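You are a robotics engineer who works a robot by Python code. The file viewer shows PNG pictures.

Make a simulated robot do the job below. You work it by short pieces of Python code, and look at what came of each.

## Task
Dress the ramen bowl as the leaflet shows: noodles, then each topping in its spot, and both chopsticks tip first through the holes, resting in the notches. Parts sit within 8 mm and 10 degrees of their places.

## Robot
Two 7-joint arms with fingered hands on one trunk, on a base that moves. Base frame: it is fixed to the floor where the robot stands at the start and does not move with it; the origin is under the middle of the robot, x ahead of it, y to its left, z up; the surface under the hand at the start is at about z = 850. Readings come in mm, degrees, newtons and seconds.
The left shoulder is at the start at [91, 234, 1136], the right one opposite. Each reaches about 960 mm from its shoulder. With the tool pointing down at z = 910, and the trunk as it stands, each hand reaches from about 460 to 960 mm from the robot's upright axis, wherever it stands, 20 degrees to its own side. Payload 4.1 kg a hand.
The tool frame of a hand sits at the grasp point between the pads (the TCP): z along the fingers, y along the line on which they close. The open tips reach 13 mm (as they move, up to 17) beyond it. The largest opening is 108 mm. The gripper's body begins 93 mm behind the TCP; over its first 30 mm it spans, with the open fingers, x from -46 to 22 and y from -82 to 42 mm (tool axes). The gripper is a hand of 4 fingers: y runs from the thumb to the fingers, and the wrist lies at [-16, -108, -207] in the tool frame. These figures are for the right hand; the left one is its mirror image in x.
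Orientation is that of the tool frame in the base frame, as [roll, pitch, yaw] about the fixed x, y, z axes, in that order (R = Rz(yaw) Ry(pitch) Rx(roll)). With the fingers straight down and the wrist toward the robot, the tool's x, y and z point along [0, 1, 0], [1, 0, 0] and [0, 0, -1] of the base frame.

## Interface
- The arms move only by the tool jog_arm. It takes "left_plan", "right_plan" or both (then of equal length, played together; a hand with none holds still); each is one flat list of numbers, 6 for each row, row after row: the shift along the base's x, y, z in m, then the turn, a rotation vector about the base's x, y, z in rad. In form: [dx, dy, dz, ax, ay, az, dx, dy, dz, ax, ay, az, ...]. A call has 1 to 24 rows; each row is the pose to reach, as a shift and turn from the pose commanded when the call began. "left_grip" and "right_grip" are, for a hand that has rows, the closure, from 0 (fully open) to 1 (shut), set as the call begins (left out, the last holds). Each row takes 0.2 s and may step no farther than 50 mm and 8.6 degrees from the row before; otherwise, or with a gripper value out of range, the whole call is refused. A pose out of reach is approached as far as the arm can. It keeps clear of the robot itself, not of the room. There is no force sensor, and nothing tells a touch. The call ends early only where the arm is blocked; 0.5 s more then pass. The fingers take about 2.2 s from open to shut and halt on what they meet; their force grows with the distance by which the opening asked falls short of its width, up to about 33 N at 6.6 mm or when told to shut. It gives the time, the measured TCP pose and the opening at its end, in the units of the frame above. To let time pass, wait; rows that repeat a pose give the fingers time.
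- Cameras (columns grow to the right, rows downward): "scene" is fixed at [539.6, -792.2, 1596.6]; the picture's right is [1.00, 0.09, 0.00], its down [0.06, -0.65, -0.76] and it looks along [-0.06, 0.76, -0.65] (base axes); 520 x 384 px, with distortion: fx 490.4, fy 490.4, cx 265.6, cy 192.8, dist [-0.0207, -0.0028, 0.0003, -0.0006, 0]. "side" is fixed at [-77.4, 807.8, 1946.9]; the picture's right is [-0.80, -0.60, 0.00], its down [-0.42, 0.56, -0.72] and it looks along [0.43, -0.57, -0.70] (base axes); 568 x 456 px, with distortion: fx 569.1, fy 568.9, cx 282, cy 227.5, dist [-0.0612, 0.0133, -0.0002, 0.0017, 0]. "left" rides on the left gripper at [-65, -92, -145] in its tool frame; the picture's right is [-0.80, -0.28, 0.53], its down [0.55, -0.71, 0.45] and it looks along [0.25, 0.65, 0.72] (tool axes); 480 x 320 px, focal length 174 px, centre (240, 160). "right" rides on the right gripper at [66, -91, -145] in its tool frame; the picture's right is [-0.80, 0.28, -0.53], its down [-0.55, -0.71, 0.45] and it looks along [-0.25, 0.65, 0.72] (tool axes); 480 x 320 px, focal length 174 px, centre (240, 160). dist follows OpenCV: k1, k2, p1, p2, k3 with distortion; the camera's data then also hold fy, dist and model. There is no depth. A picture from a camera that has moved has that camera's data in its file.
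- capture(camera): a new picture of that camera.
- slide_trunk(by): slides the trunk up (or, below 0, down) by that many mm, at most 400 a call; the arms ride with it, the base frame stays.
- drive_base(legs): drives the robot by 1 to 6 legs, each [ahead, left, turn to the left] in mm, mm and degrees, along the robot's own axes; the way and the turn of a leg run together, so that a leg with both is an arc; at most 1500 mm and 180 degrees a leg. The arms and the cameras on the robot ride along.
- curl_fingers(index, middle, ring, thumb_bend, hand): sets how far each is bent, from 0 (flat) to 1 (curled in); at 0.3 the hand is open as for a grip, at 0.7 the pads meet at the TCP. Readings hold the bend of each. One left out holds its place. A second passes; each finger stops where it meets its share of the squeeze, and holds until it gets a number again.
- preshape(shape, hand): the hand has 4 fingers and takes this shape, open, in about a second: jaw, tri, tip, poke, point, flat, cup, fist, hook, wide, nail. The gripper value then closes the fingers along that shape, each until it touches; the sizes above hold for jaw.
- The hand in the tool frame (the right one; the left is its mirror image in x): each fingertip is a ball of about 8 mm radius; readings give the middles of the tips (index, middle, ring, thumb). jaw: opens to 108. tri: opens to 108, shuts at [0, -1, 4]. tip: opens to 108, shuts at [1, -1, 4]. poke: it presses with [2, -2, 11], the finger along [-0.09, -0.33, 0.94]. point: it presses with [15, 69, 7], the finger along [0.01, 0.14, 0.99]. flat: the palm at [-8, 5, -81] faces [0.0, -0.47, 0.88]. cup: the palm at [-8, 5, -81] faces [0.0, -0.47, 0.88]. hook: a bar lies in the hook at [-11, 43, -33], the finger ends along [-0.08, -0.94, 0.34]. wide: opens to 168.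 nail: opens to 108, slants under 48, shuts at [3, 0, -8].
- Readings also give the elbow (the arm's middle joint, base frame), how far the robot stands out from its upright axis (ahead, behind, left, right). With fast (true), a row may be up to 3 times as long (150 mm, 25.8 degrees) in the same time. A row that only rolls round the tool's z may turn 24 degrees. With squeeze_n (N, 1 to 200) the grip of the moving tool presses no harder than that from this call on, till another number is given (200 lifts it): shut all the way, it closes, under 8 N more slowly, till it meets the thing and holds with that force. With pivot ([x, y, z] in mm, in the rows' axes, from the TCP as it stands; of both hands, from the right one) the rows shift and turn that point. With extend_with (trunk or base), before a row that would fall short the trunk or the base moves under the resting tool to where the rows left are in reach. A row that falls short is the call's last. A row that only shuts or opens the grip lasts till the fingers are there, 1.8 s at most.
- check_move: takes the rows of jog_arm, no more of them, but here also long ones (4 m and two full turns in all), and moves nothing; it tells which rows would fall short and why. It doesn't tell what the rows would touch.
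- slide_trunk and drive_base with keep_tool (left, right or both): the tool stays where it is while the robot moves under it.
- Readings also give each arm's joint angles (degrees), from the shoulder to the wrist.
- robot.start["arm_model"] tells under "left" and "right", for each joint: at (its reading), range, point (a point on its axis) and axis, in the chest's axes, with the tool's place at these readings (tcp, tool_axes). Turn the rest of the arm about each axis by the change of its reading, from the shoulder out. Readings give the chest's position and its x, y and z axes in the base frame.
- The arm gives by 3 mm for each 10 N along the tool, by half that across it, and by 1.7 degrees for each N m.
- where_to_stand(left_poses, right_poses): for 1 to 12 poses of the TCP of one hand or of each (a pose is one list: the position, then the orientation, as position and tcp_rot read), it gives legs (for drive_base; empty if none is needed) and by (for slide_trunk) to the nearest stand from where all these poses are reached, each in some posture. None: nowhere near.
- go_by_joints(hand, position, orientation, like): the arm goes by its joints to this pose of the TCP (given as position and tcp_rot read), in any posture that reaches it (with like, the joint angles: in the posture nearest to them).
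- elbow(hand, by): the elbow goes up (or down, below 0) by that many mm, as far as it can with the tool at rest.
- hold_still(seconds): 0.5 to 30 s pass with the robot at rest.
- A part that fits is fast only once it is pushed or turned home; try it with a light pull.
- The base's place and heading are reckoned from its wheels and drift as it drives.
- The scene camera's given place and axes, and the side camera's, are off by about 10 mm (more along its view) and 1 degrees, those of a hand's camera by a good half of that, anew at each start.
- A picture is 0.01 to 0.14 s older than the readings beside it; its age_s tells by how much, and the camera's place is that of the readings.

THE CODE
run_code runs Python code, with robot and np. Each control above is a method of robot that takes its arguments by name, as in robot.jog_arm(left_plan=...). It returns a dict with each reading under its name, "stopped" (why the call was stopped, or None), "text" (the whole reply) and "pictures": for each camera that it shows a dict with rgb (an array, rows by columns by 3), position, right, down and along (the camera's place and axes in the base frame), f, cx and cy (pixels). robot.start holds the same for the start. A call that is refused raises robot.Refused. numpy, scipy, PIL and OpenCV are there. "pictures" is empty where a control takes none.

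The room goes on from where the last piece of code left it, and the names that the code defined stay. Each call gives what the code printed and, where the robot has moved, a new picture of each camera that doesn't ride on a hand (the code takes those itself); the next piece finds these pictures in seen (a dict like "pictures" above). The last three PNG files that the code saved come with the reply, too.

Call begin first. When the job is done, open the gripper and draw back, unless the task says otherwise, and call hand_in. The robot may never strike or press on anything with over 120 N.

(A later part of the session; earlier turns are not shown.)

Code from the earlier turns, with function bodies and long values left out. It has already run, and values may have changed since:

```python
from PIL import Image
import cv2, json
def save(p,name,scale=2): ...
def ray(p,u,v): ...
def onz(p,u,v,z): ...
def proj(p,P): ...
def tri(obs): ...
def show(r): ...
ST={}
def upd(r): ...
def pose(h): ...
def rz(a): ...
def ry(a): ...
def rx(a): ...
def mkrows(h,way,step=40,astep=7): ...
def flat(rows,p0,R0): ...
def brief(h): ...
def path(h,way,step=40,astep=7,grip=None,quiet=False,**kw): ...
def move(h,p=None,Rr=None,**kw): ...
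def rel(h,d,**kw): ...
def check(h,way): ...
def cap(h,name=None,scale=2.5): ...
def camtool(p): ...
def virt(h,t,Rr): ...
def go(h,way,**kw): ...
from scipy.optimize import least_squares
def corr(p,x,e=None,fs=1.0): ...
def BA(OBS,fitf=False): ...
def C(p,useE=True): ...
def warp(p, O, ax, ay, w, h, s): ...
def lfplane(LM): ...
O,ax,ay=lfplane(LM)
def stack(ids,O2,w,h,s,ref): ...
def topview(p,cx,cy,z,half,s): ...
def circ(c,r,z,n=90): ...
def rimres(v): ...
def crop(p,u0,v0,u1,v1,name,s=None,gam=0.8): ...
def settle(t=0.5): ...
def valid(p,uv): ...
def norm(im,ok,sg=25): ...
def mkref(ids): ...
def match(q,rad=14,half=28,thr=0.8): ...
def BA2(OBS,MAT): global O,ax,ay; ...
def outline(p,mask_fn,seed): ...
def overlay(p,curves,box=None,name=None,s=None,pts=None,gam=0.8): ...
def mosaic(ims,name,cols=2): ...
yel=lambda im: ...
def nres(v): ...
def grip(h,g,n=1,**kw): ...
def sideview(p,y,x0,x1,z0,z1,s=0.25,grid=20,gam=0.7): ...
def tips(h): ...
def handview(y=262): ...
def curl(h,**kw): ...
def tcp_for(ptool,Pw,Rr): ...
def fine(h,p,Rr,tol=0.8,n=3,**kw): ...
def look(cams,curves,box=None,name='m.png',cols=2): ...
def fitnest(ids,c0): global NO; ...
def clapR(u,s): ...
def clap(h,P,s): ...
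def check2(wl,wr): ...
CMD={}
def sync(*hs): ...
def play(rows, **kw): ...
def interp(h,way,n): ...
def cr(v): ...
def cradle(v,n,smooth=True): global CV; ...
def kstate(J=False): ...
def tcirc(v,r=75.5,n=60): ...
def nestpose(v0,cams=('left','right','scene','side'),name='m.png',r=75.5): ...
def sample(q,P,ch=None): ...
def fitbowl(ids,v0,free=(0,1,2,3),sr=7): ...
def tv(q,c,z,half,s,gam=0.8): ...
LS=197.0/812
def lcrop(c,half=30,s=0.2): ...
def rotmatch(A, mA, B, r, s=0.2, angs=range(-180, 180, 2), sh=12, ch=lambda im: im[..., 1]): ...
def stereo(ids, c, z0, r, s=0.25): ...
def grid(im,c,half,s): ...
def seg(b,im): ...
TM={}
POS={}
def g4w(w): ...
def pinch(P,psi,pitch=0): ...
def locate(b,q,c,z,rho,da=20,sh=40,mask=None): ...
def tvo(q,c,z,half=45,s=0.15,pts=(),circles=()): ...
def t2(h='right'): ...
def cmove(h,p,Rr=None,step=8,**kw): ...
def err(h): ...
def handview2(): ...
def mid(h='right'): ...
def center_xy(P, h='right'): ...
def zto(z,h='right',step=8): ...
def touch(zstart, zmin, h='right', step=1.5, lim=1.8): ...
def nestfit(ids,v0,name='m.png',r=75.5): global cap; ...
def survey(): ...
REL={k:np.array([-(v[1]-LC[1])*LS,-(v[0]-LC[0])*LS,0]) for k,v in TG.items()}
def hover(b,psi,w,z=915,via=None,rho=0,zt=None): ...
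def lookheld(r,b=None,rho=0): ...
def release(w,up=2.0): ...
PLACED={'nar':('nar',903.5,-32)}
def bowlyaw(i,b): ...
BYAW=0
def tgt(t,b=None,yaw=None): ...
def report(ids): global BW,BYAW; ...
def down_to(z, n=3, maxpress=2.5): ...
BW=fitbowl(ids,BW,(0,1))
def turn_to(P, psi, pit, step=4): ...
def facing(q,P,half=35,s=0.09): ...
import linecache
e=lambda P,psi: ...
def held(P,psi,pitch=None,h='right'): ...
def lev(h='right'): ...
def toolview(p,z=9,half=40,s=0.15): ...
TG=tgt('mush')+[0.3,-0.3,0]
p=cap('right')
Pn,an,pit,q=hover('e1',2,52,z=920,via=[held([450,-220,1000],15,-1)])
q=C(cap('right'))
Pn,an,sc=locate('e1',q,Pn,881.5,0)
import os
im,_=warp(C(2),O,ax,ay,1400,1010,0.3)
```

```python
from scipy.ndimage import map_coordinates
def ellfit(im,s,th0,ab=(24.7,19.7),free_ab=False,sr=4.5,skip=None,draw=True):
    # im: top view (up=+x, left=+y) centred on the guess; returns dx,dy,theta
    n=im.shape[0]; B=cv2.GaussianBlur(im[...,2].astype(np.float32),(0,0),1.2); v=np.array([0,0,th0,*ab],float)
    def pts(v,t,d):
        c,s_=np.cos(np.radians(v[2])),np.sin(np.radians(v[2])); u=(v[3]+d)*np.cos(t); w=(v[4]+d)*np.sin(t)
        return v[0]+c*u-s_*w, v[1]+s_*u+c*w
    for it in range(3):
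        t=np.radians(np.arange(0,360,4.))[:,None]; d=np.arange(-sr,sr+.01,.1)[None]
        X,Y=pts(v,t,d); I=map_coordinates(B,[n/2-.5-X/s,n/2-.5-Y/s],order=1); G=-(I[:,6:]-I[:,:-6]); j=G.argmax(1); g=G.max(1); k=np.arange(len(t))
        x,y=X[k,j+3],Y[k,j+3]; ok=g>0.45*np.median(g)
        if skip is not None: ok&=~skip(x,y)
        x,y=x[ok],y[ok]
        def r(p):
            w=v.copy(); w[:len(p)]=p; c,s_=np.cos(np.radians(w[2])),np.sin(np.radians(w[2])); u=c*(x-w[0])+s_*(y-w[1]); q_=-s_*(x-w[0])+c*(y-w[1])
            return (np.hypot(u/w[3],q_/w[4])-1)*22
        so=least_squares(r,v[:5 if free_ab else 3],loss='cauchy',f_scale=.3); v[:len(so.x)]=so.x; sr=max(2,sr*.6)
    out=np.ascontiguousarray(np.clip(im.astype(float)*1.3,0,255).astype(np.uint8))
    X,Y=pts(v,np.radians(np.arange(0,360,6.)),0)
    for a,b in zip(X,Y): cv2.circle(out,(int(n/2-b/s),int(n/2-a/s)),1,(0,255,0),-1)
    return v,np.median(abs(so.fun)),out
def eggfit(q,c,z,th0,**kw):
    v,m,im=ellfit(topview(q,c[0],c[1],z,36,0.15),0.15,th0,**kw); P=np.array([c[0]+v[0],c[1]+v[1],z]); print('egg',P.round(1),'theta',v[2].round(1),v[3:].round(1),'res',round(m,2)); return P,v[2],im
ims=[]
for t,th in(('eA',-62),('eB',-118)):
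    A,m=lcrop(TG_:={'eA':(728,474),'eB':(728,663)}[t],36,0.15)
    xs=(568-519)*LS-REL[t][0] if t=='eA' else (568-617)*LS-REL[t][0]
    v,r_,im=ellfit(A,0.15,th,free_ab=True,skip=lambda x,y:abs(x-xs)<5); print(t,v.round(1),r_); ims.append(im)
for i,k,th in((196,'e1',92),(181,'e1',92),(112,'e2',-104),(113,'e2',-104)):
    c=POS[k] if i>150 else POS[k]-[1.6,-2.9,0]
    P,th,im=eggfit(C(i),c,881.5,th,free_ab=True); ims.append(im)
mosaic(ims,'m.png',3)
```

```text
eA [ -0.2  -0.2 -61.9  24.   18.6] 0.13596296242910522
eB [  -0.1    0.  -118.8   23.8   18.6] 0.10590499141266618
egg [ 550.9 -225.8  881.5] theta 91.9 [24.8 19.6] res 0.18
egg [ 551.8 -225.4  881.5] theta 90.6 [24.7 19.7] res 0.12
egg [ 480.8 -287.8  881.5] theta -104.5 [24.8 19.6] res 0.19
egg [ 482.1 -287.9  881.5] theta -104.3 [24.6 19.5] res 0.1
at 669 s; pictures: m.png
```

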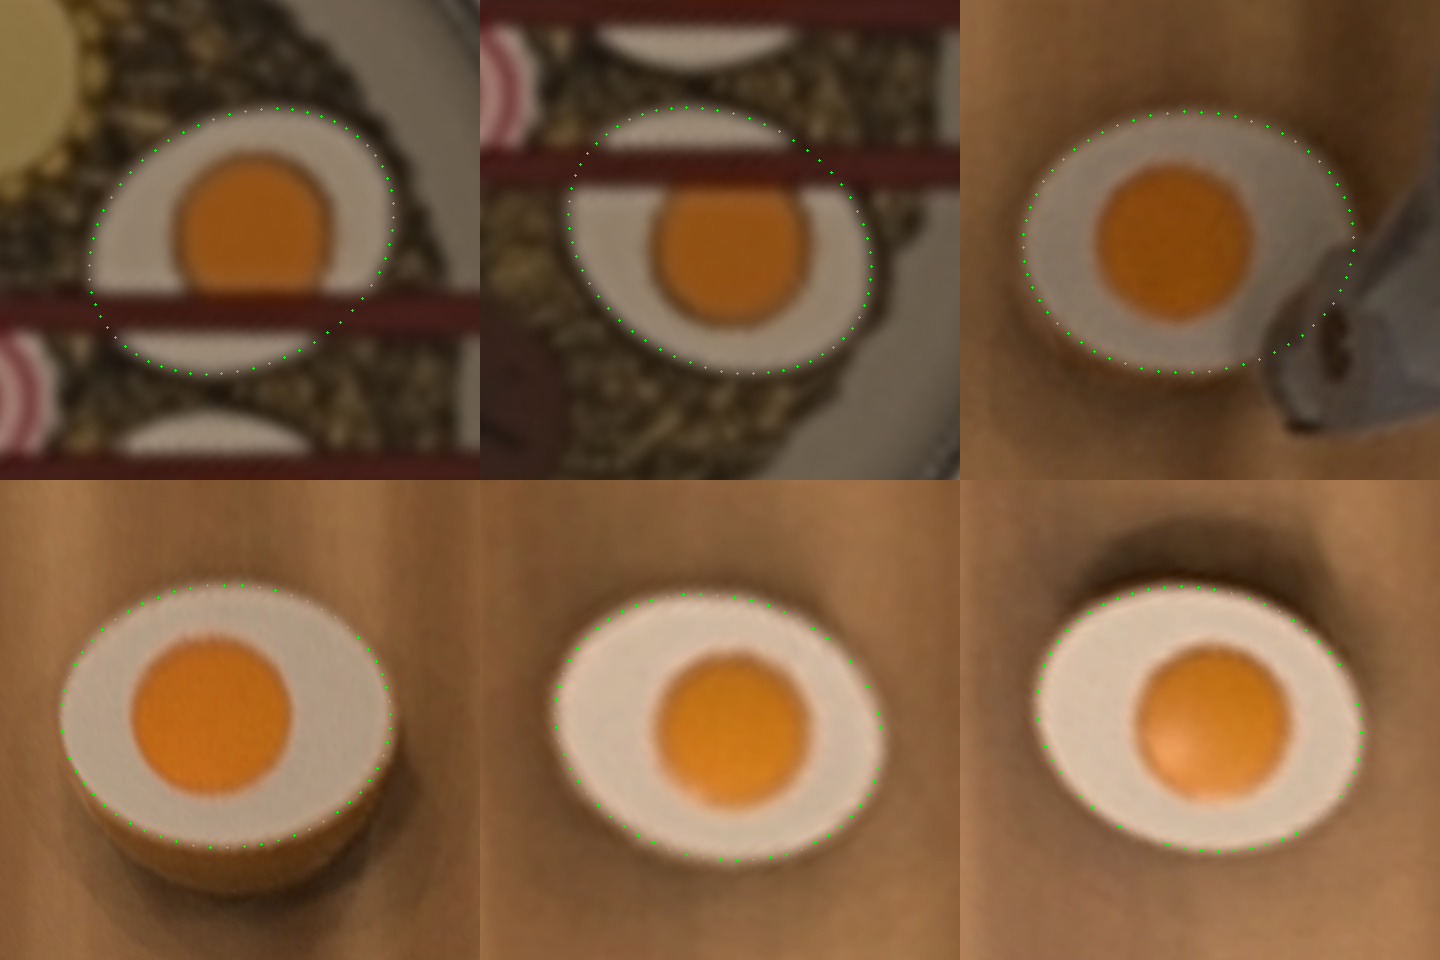

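```python
Pn=np.array([550.9,-225.8,881.5]); pit=lev()
sync('right'); turn_to([Pn[0],Pn[1],895],0,pit,step=8); center_xy(Pn); zto(884); center_xy(Pn); zto(877.5,step=3); center_xy(Pn)
q=C(cap('right')); P2,th,im=eggfit(q,Pn,881.5,92); print(t2())
mosaic([im,tvo(q,Pn,mid()[2],pts=t2())],'m.png')
```

```text
pic 197 right
egg [ 550.9 -225.7  881.5] theta 92.1 [24.7 19.7] res 0.18
[[ 586.188 -225.134  876.881]
 [ 516.191 -227.456  876.921]]
at 675 s; pictures: scene, side, m.png
```

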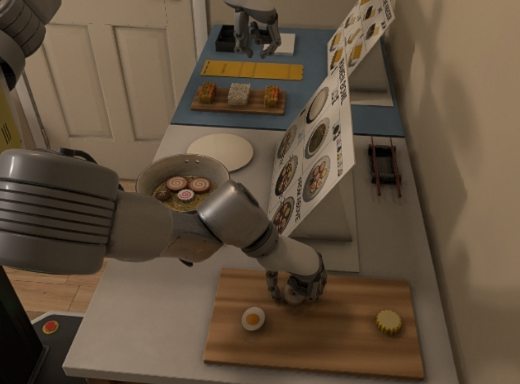

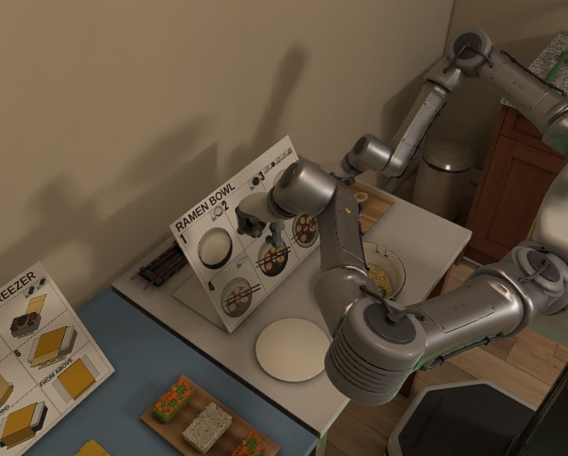

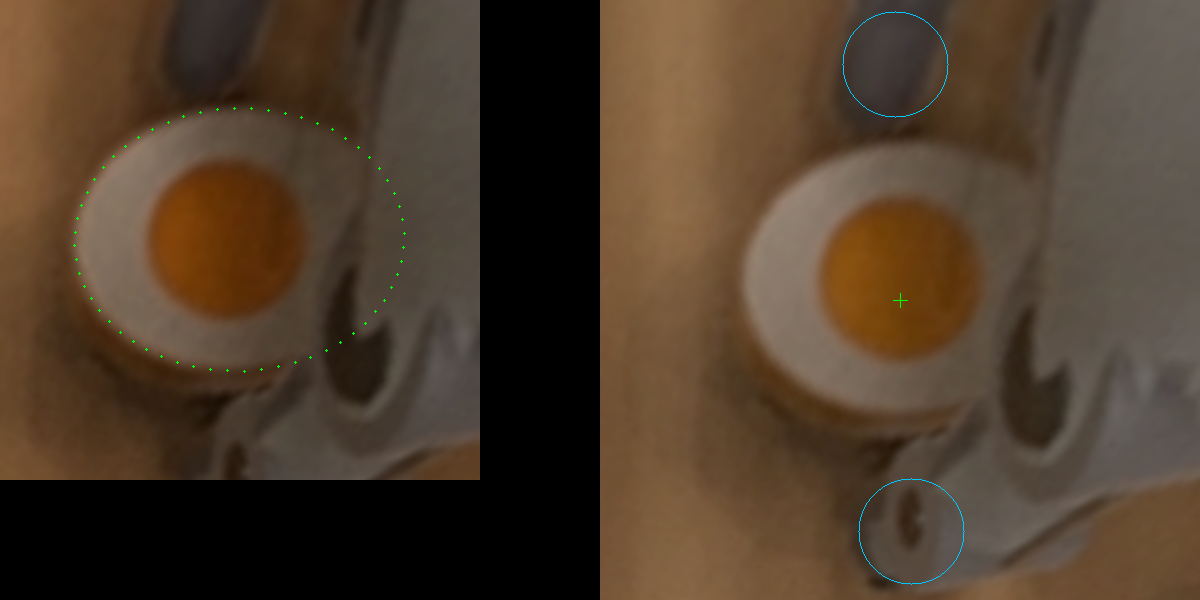

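```python
zto(878,step=2)
grip('right',1.0,1,squeeze_n=5); settle(0.7); print(ST['right_width'],t2(),err('right'))
z0=mid()[2]
cmove('right',CMD['right'][0]+[0,0,20],step=4); settle(1.5); print(ST['right_width'],t2())
p=cap('right'); q=C(p); M=mid(); P2,th,im=eggfit(q,M,881.5+M[2]-z0,92,free_ab=True); print(M)
mosaic([im,toolview(p,0),overlay(C(cap('scene')),[circ(M,40,M[2],9),t2()])],'m.png',3)
```

```text
right grip 1.0 w 35.1 [0.58, 0.94, 0.96, 0.57] [[-0.9, 22.8, 4.0], [-10.6, -4.3, -53.0], [-27.0, -7.6, -62.2], [-2.1, -24.0, 2.3]] 
33.8 [[ 575.086 -223.493  877.222]
 [ 528.092 -227.096  878.98 ]] (array([1.7, 2.1, 1.3]), array([0.1, 0. , 0. ]))
33.8 [[ 575.584 -223.853  897.622]
 [ 528.596 -227.538  899.38 ]]
pic 198 right
egg [ 554.5 -226.7  901.9] theta 89.6 [24.3 19.3] res 0.11
[ 552.09  -225.695  898.501]
pic 199 scene
at 681 s; pictures: scene, side
```

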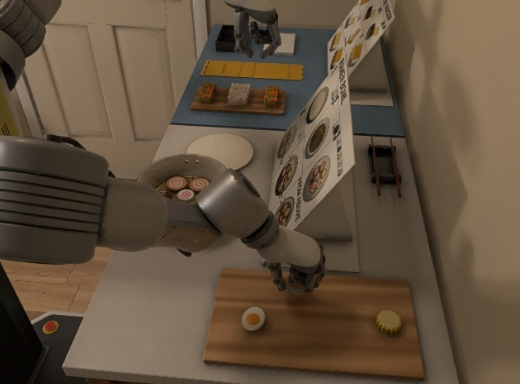

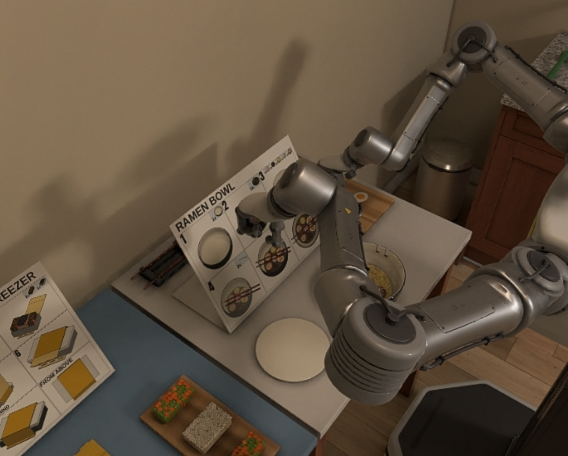

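```python
mosaic([im,toolview(p,0),overlay(C(199),[circ(M,40,M[2],9),t2()])],'a.png',3)
print(os.path.getmtime('m.png'),os.path.getmtime('a.png'))
```

```text
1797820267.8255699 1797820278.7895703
at 681 s; pictures: none, as the robot has not moved
```

View /workdir/runs/start0/a.png

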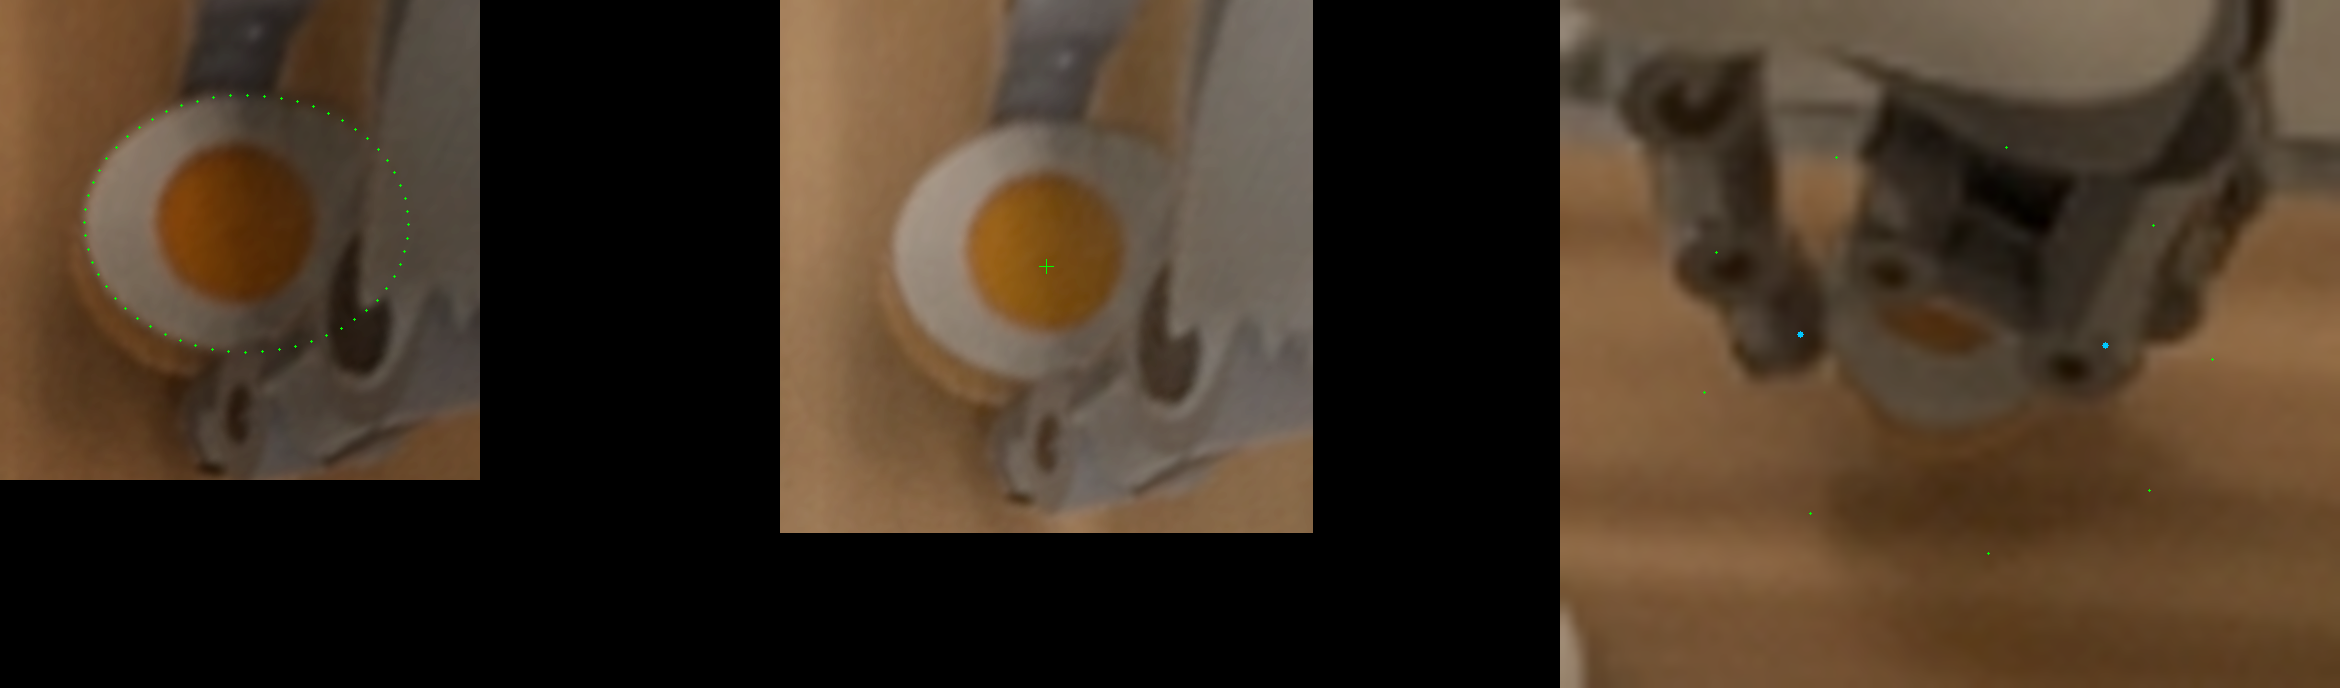

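```python
off0=P2-M; off0[2]=0; psi=153; off=rz(psi).apply(off0*0.7)
TG=tgt('eB')+[-1.5,0,0]; TT=TG-off; print(TG,TT)
way=[held([540,-240,925],0,pit),held([480,-255,935],70,pit),held([390,-215,945],135,pit),held([335,-165,977],psi,pit),held([TT[0],TT[1],977],psi,pit),held([TT[0],TT[1],935],psi,pit)]
print(check('right',way+[held([TT[0],TT[1],905],psi,pit)]))
go('right',way,step=16,astep=4); settle(); print(ST['right_width'],mid())
sync('right'); center_xy(TT); zto(922,step=4); center_xy(TT)
p=cap('right'); q=C(p); b=fitbowl([p['id']],BW,(0,1)); M=mid(); P3,th,im=eggfit(q,TG,M[2]+3.4,-117,free_ab=True); print(M,ST['right_width'])
mosaic([im,toolview(p,0),tvo(q,BW,905,half=110,s=0.3,circles=[(tgt('nar'),18),(tgt('mush'),17)],pts=t2()),overlay(C(cap('side')),[circ(BW,97,943,40),t2()])],'m.png')
```

```text
[281.024 -47.915   0.   ] [282.23  -49.321   0.   ]
every row is in reach
right fingertips at the last pose, as now bent (base frame): [[259.0, -40.0, 903.0], [287.0, -42.0, 969.0], [298.0, -28.0, 977.0], [303.0, -58.0, 905.0]]
right t 693.7 [280.3, -50.1, 937.4] [-179.7, 0.1, -117.4] w 34.0 J [109.3, 24.8, -119.9, 97.3, -16.5, 47.2, 67.9] elb [330.1, -360.8, 1339.8] chest [-123.1, -138.3, 1195.4]  
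33.9 [280.695 -50.254 934.352]
pic 200 right
bowl [304.9  -5.2  97.2 943. ] 15 0.23
egg [280.4 -46.4 925.5] theta -117.9 [25.1 19.6] res 0.23
[282.395 -49.354 922.052] 34.0
pic 201 side
at 698 s; pictures: scene, side, m.png
```

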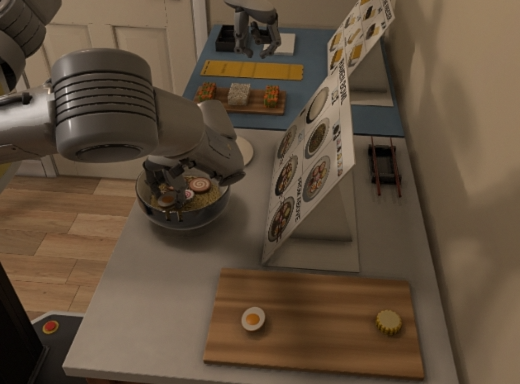

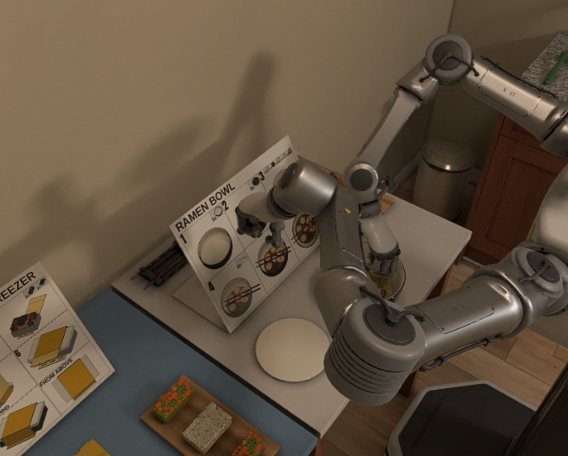

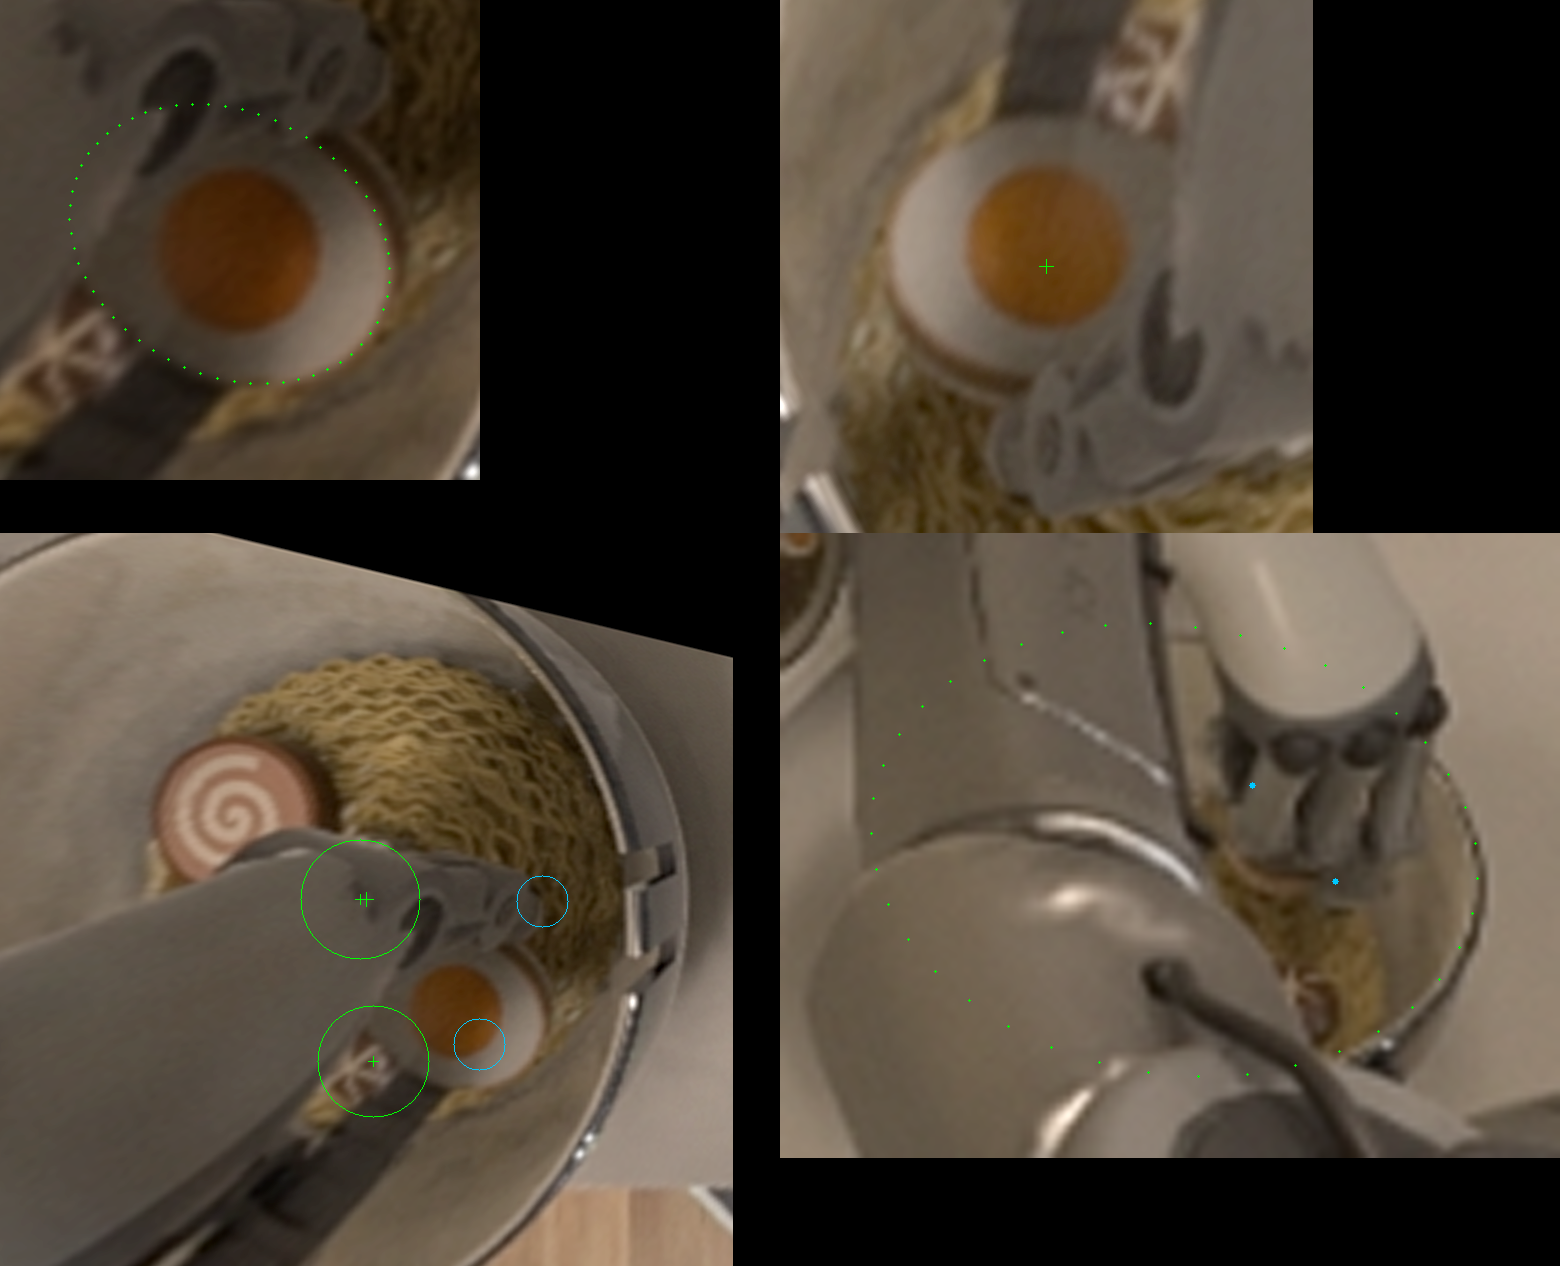

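```python
TT=M+[0.4,-1.2,0]; zto(913,step=3); center_xy(TT); down_to(908.3,maxpress=1.5)
release(46,up=0.0)
go('right',[held([300,-80,1015],70,pit)],quiet=True)
ids=survey(); res=report(ids)
def eggs(ids,which):
    ims=[]
    for i in ids:
        b=fitbowl([i],BW,(0,1))
        for t in which:
            th0={'eA':-61.9,'eB':-118.5}[t]+BYAW; P,th,im=eggfit(C(i),tgt(t,b),911.8,th0,free_ab=True); print('ERR',t,(P-tgt(t,b))[:2].round(1),round(th-th0,1)); ims.append(im)
    mosaic(ims,'a.png',2)
eggs(ids,['eB'])
```

```text
tips [907.6 908.7] lag 0.2 w 33.2 mid [282.  -50.  908.2]
right grip 0.5585585585585585 w 47.9 [0.52, 0.93, 0.95, 0.52] [[0.0, 31.1, 3.7], [-9.4, -3.9, -51.1], [-26.9, -6.5, -60.1], [-2.9, -31.3, 3.4]] 
[[254.01  -35.391 907.837]
 [310.741 -61.533 908.469]] (array([-0.1,  1.9,  0.5]), array([0., 0., 0.]))
pic 202 right
pic 203 right
bowl [304.9  -5.8  97.2 943. ] 133 0.25
bowl [304.6  -5.6  97.2 943. ] 84 0.21
bowl [305.2  -6.2  97.2 943. ] 50 0.22
bowl yaw [1.6 1. ]
locate nar right [305.   -2.1 903.5] rot -28.699999999999797 score 0.97
locate c2 right [328.3  35.2 904. ] rot 8.300000000000203 score 0.97
locate c1 right [277.2  34.5 904. ] rot -38.69999999999979 score 0.97
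locate mush right [256.9  -5.4 908. ] rot -12.699999999999797 score 0.85
locate nar right [305.2  -2.8 903.5] rot -28.699999999999797 score 0.96
locate c2 right [328.3  34.2 904. ] rot 8.300000000000203 score 0.96
locate c1 right [277.3  33.6 904. ] rot -40.69999999999979 score 0.96
locate mush right [257.5  -5.4 908. ] rot -12.699999999999797 score 0.8
ERR nar [[0.4, 1.8, 2.0, 1.0], [0.0, 1.6, 2.0, 1.0]]
ERR c2 [[-1.8, -2.8, 2.0, 1.0], [-2.4, -3.2, 2.0, 1.0]]
ERR c1 [[1.4, -2.2, 8.0, 1.0], [1.0, -2.6, 6.0, 1.0]]
ERR mush [[1.0, 2.2, 2.0, 0.8], [1.0, 2.8, 2.0, 0.8]]
bowl [304.6  -5.6  97.2 943. ] 84 0.21
egg [283.4 -50.  911.8] theta -119.3 [25.  19.7] res 0.15
ERR eB [ 0.9 -2.7] -2.1
bowl [305.2  -6.2  97.2 943. ] 50 0.22
egg [283.8 -50.1 911.8] theta -116.0 [25.4 19.6] res 0.22
ERR eB [ 0.7 -2.2] 1.2
at 717 s; pictures: scene, side, m.png, a.png
```

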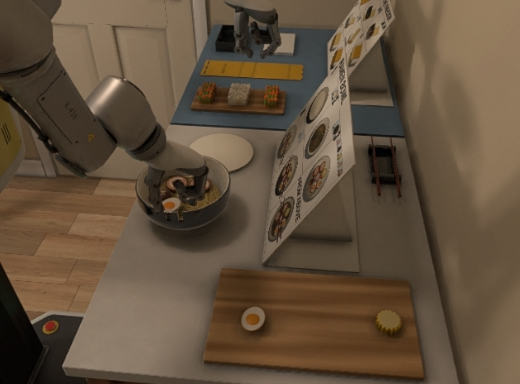

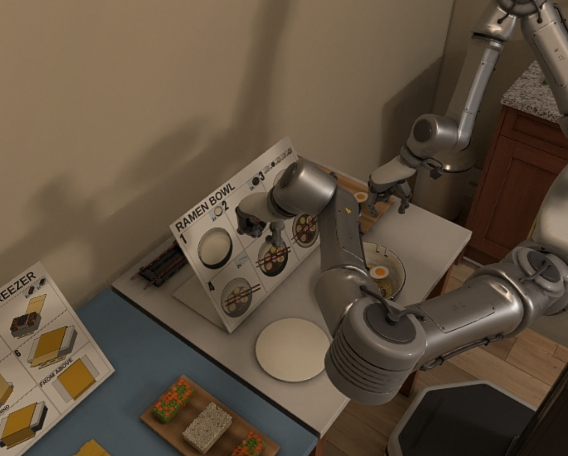

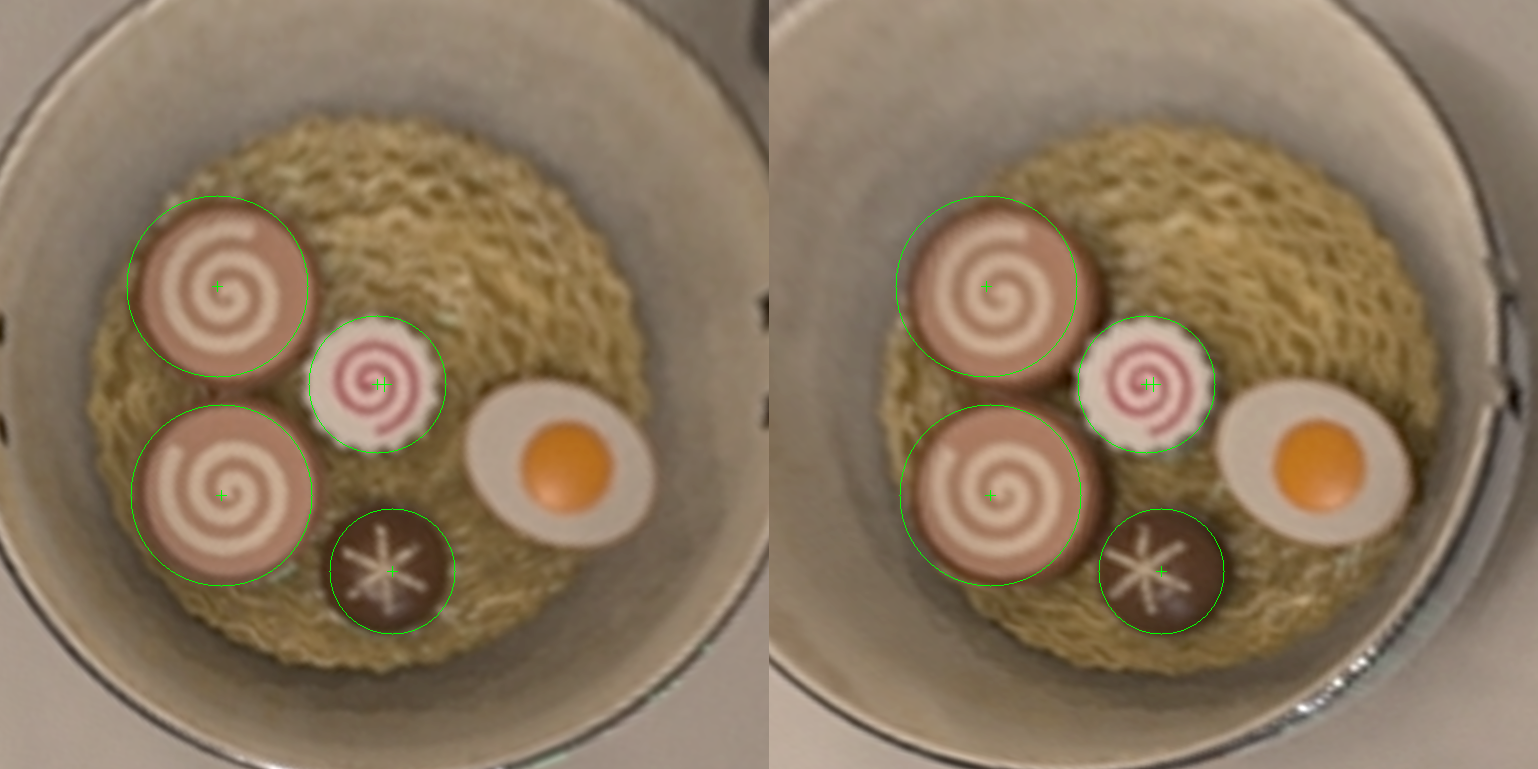

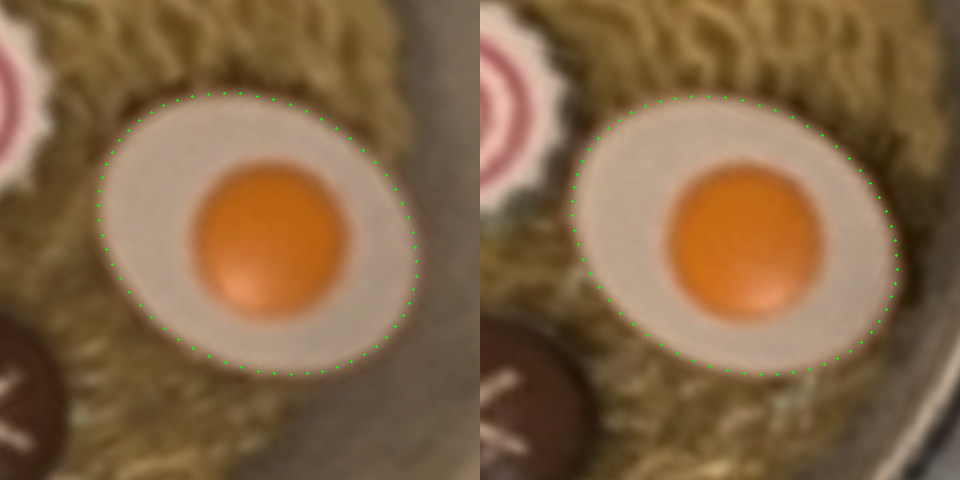

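```python
grip('right',g4w(52),3,squeeze_n=200); settle(); pit=lev(); P=POS['e2']+[0,2,0]
go('right',[held([430,-240,1000],15,pit),held([P[0],P[1],960],3.5,pit),held([P[0],P[1],915],3.5,pit)]); settle(1)
q=C(cap('right')); Pn,th,im=eggfit(q,P,881.5,-104.5)
sync('right'); center_xy(Pn); zto(890); center_xy(Pn)
q=C(cap('right')); Pn,th,im=eggfit(q,Pn,881.5,-104.5); center_xy(Pn); zto(878,step=3); center_xy(Pn)
q=C(cap('right')); P2,th,im2=eggfit(q,Pn,881.5,-104.5); print(t2(),mid())
mosaic([im2,tvo(q,Pn,mid()[2],pts=t2())],'m.png')
```

```text
right grip 0.5045045045045045 w 52.4 [0.5, 0.93, 0.95, 0.52] [[-0.7, 33.4, 3.6], [-9.4, -3.9, -51.1], [-26.9, -6.5, -60.1], [-3.6, -34.7, 2.7]] 
right t 720.3 [483.3, -286.6, 917.3] [179.5, 0.2, 93.4] w 52.6 J [100.5, 56.0, -124.1, 125.5, 32.0, -52.6, 116.2] elb [277.9, -572.7, 1323.3] chest [-121.9, -140.9, 1194.9]  
pic 204 right
egg [ 482.7 -289.2  881.5] theta -106.9 [24.7 19.7] res 0.2
pic 205 right
egg [ 484.  -289.3  881.5] theta -105.8 [24.7 19.7] res 0.16
pic 206 right
egg [ 484.5 -290.1  881.5] theta -106.5 [24.7 19.7] res 0.16
[[ 518.713 -288.322  877.793]
 [ 450.9   -295.255  878.104]] [ 484.806 -291.789  877.948]
at 728 s; pictures: scene, side, m.png
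```

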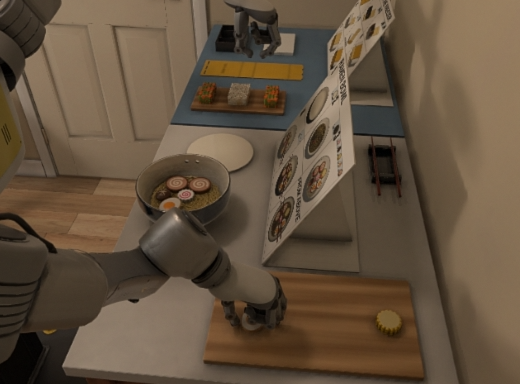

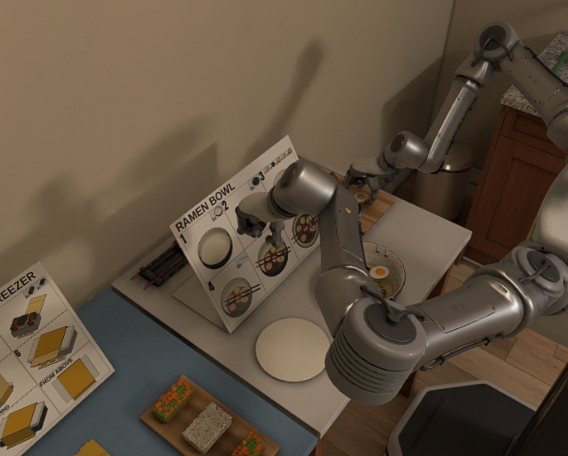

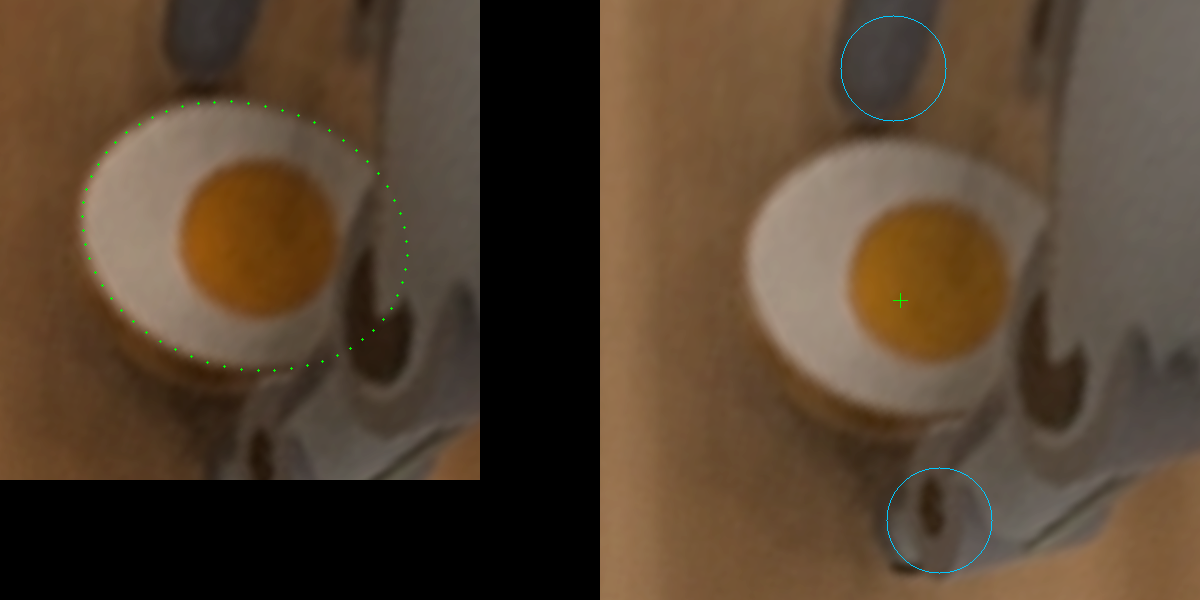

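```python
grip('right',1.0,1,squeeze_n=5); settle(0.7); print(ST['right_width'],t2(),err('right'))
z0=mid()[2]
cmove('right',CMD['right'][0]+[0,0,20],step=4); settle(1.5); print(ST['right_width'],t2())
p=cap('right'); q=C(p); M=mid(); P2,th,im=eggfit(q,M,881.5+M[2]-z0,-105,free_ab=True); print(M)
mosaic([im,toolview(p,0)],'m.png',2)
```

```text
right grip 1.0 w 33.9 [0.59, 0.97, 0.98, 0.57] [[0.8, 22.4, 3.6], [-8.8, -4.2, -57.3], [-26.6, -6.3, -64.6], [-0.8, -26.1, 1.6]] 
32.9 [[ 507.502 -288.481  877.795]
 [ 459.209 -291.949  879.174]] (array([ 0.9, -1.2,  0.3]), array([0., 0., 0.]))
34.5 [[ 508.202 -287.881  897.595]
 [ 459.909 -291.349  898.974]]
pic 207 right
egg [ 486.3 -289.3  901.3] theta -103.7 [24.7 19.4] res 0.1
[ 484.055 -289.615  898.284]
at 733 s; pictures: scene, side, m.png
```

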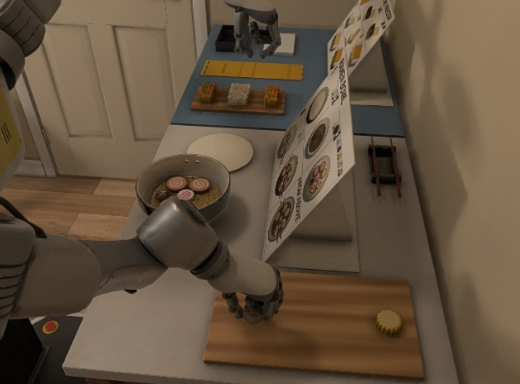

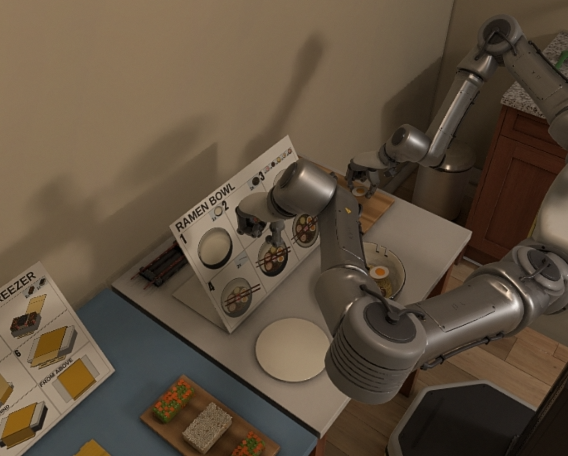

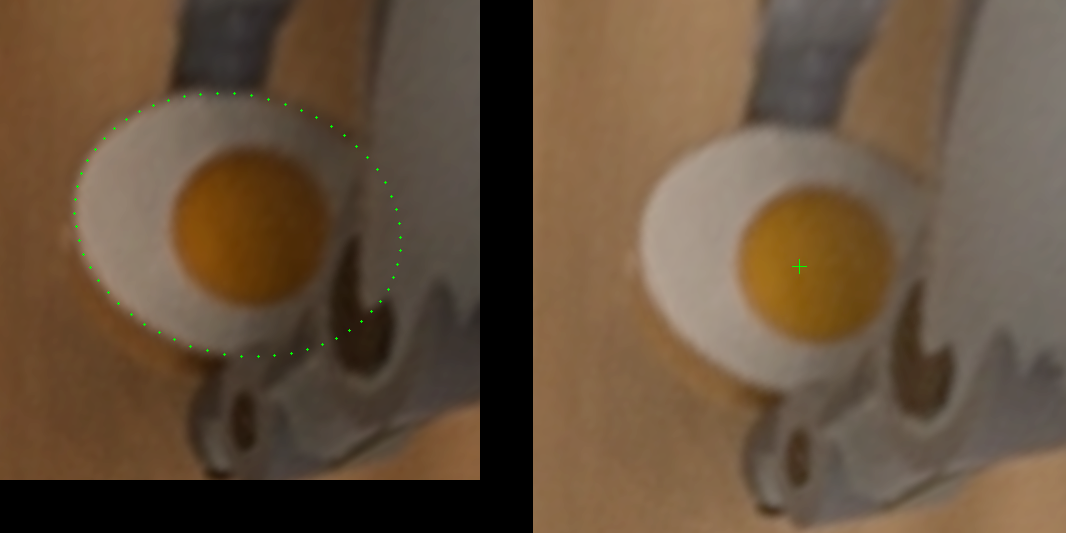

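```python
psi=47.3; TG=tgt('eA')+[1.5,0,0]; TT=TG.copy(); print(TG)
way=[held([470,-275,925],3.5,pit),held([410,-215,945],35,pit),held([380,-165,977],psi,pit),held([TT[0],TT[1],977],psi,pit),held([TT[0],TT[1],940],psi,pit)]
go('right',way,step=16,astep=4); settle(); print(ST['right_width'],mid())
sync('right'); center_xy(TT); zto(928,step=4); center_xy(TT)
p=cap('right'); q=C(p); b=fitbowl([p['id']],BW,(0,1)); M=mid(); P3,th,im=eggfit(q,TG,M[2]+4,-60.6,free_ab=True); print(M,ST['right_width'],t2())
PB,thB,imB=eggfit(q,[283.6,-50],911.8,-117.6,free_ab=True)
mosaic([im,tvo(q,TT,912,half=80,s=0.25,circles=[(tgt('nar'),18)],pts=t2()),imB,overlay(C(cap('side')),[circ(BW,97,943,40),t2()])],'m.png')
```

```text
[330.184 -46.466   0.   ]
right t 739.9 [331.4, -44.3, 942.1] [179.2, -0.1, 137.0] w 31.6 J [107.7, 32.4, -117.0, 131.3, 26.5, -46.3, 108.8] elb [327.8, -413.2, 1340.4] chest [-123.1, -140.1, 1196.8]  
32.2 [329.152 -44.892 940.529]
pic 208 right
bowl [305.2  -5.8  97.2 943. ] 32 0.16
egg [333.3 -44.3 931.5] theta -58.9 [24.5 19.7] res 0.12
[331.28  -47.136 927.474] 31.1 [[346.74  -29.675 926.741]
 [315.819 -64.597 928.207]]
egg [283.9 -49.7 911.8] theta -115.5 [24.9 19.4] res 0.14
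pic 209 side
at 744 s; pictures: scene, side, m.png
```

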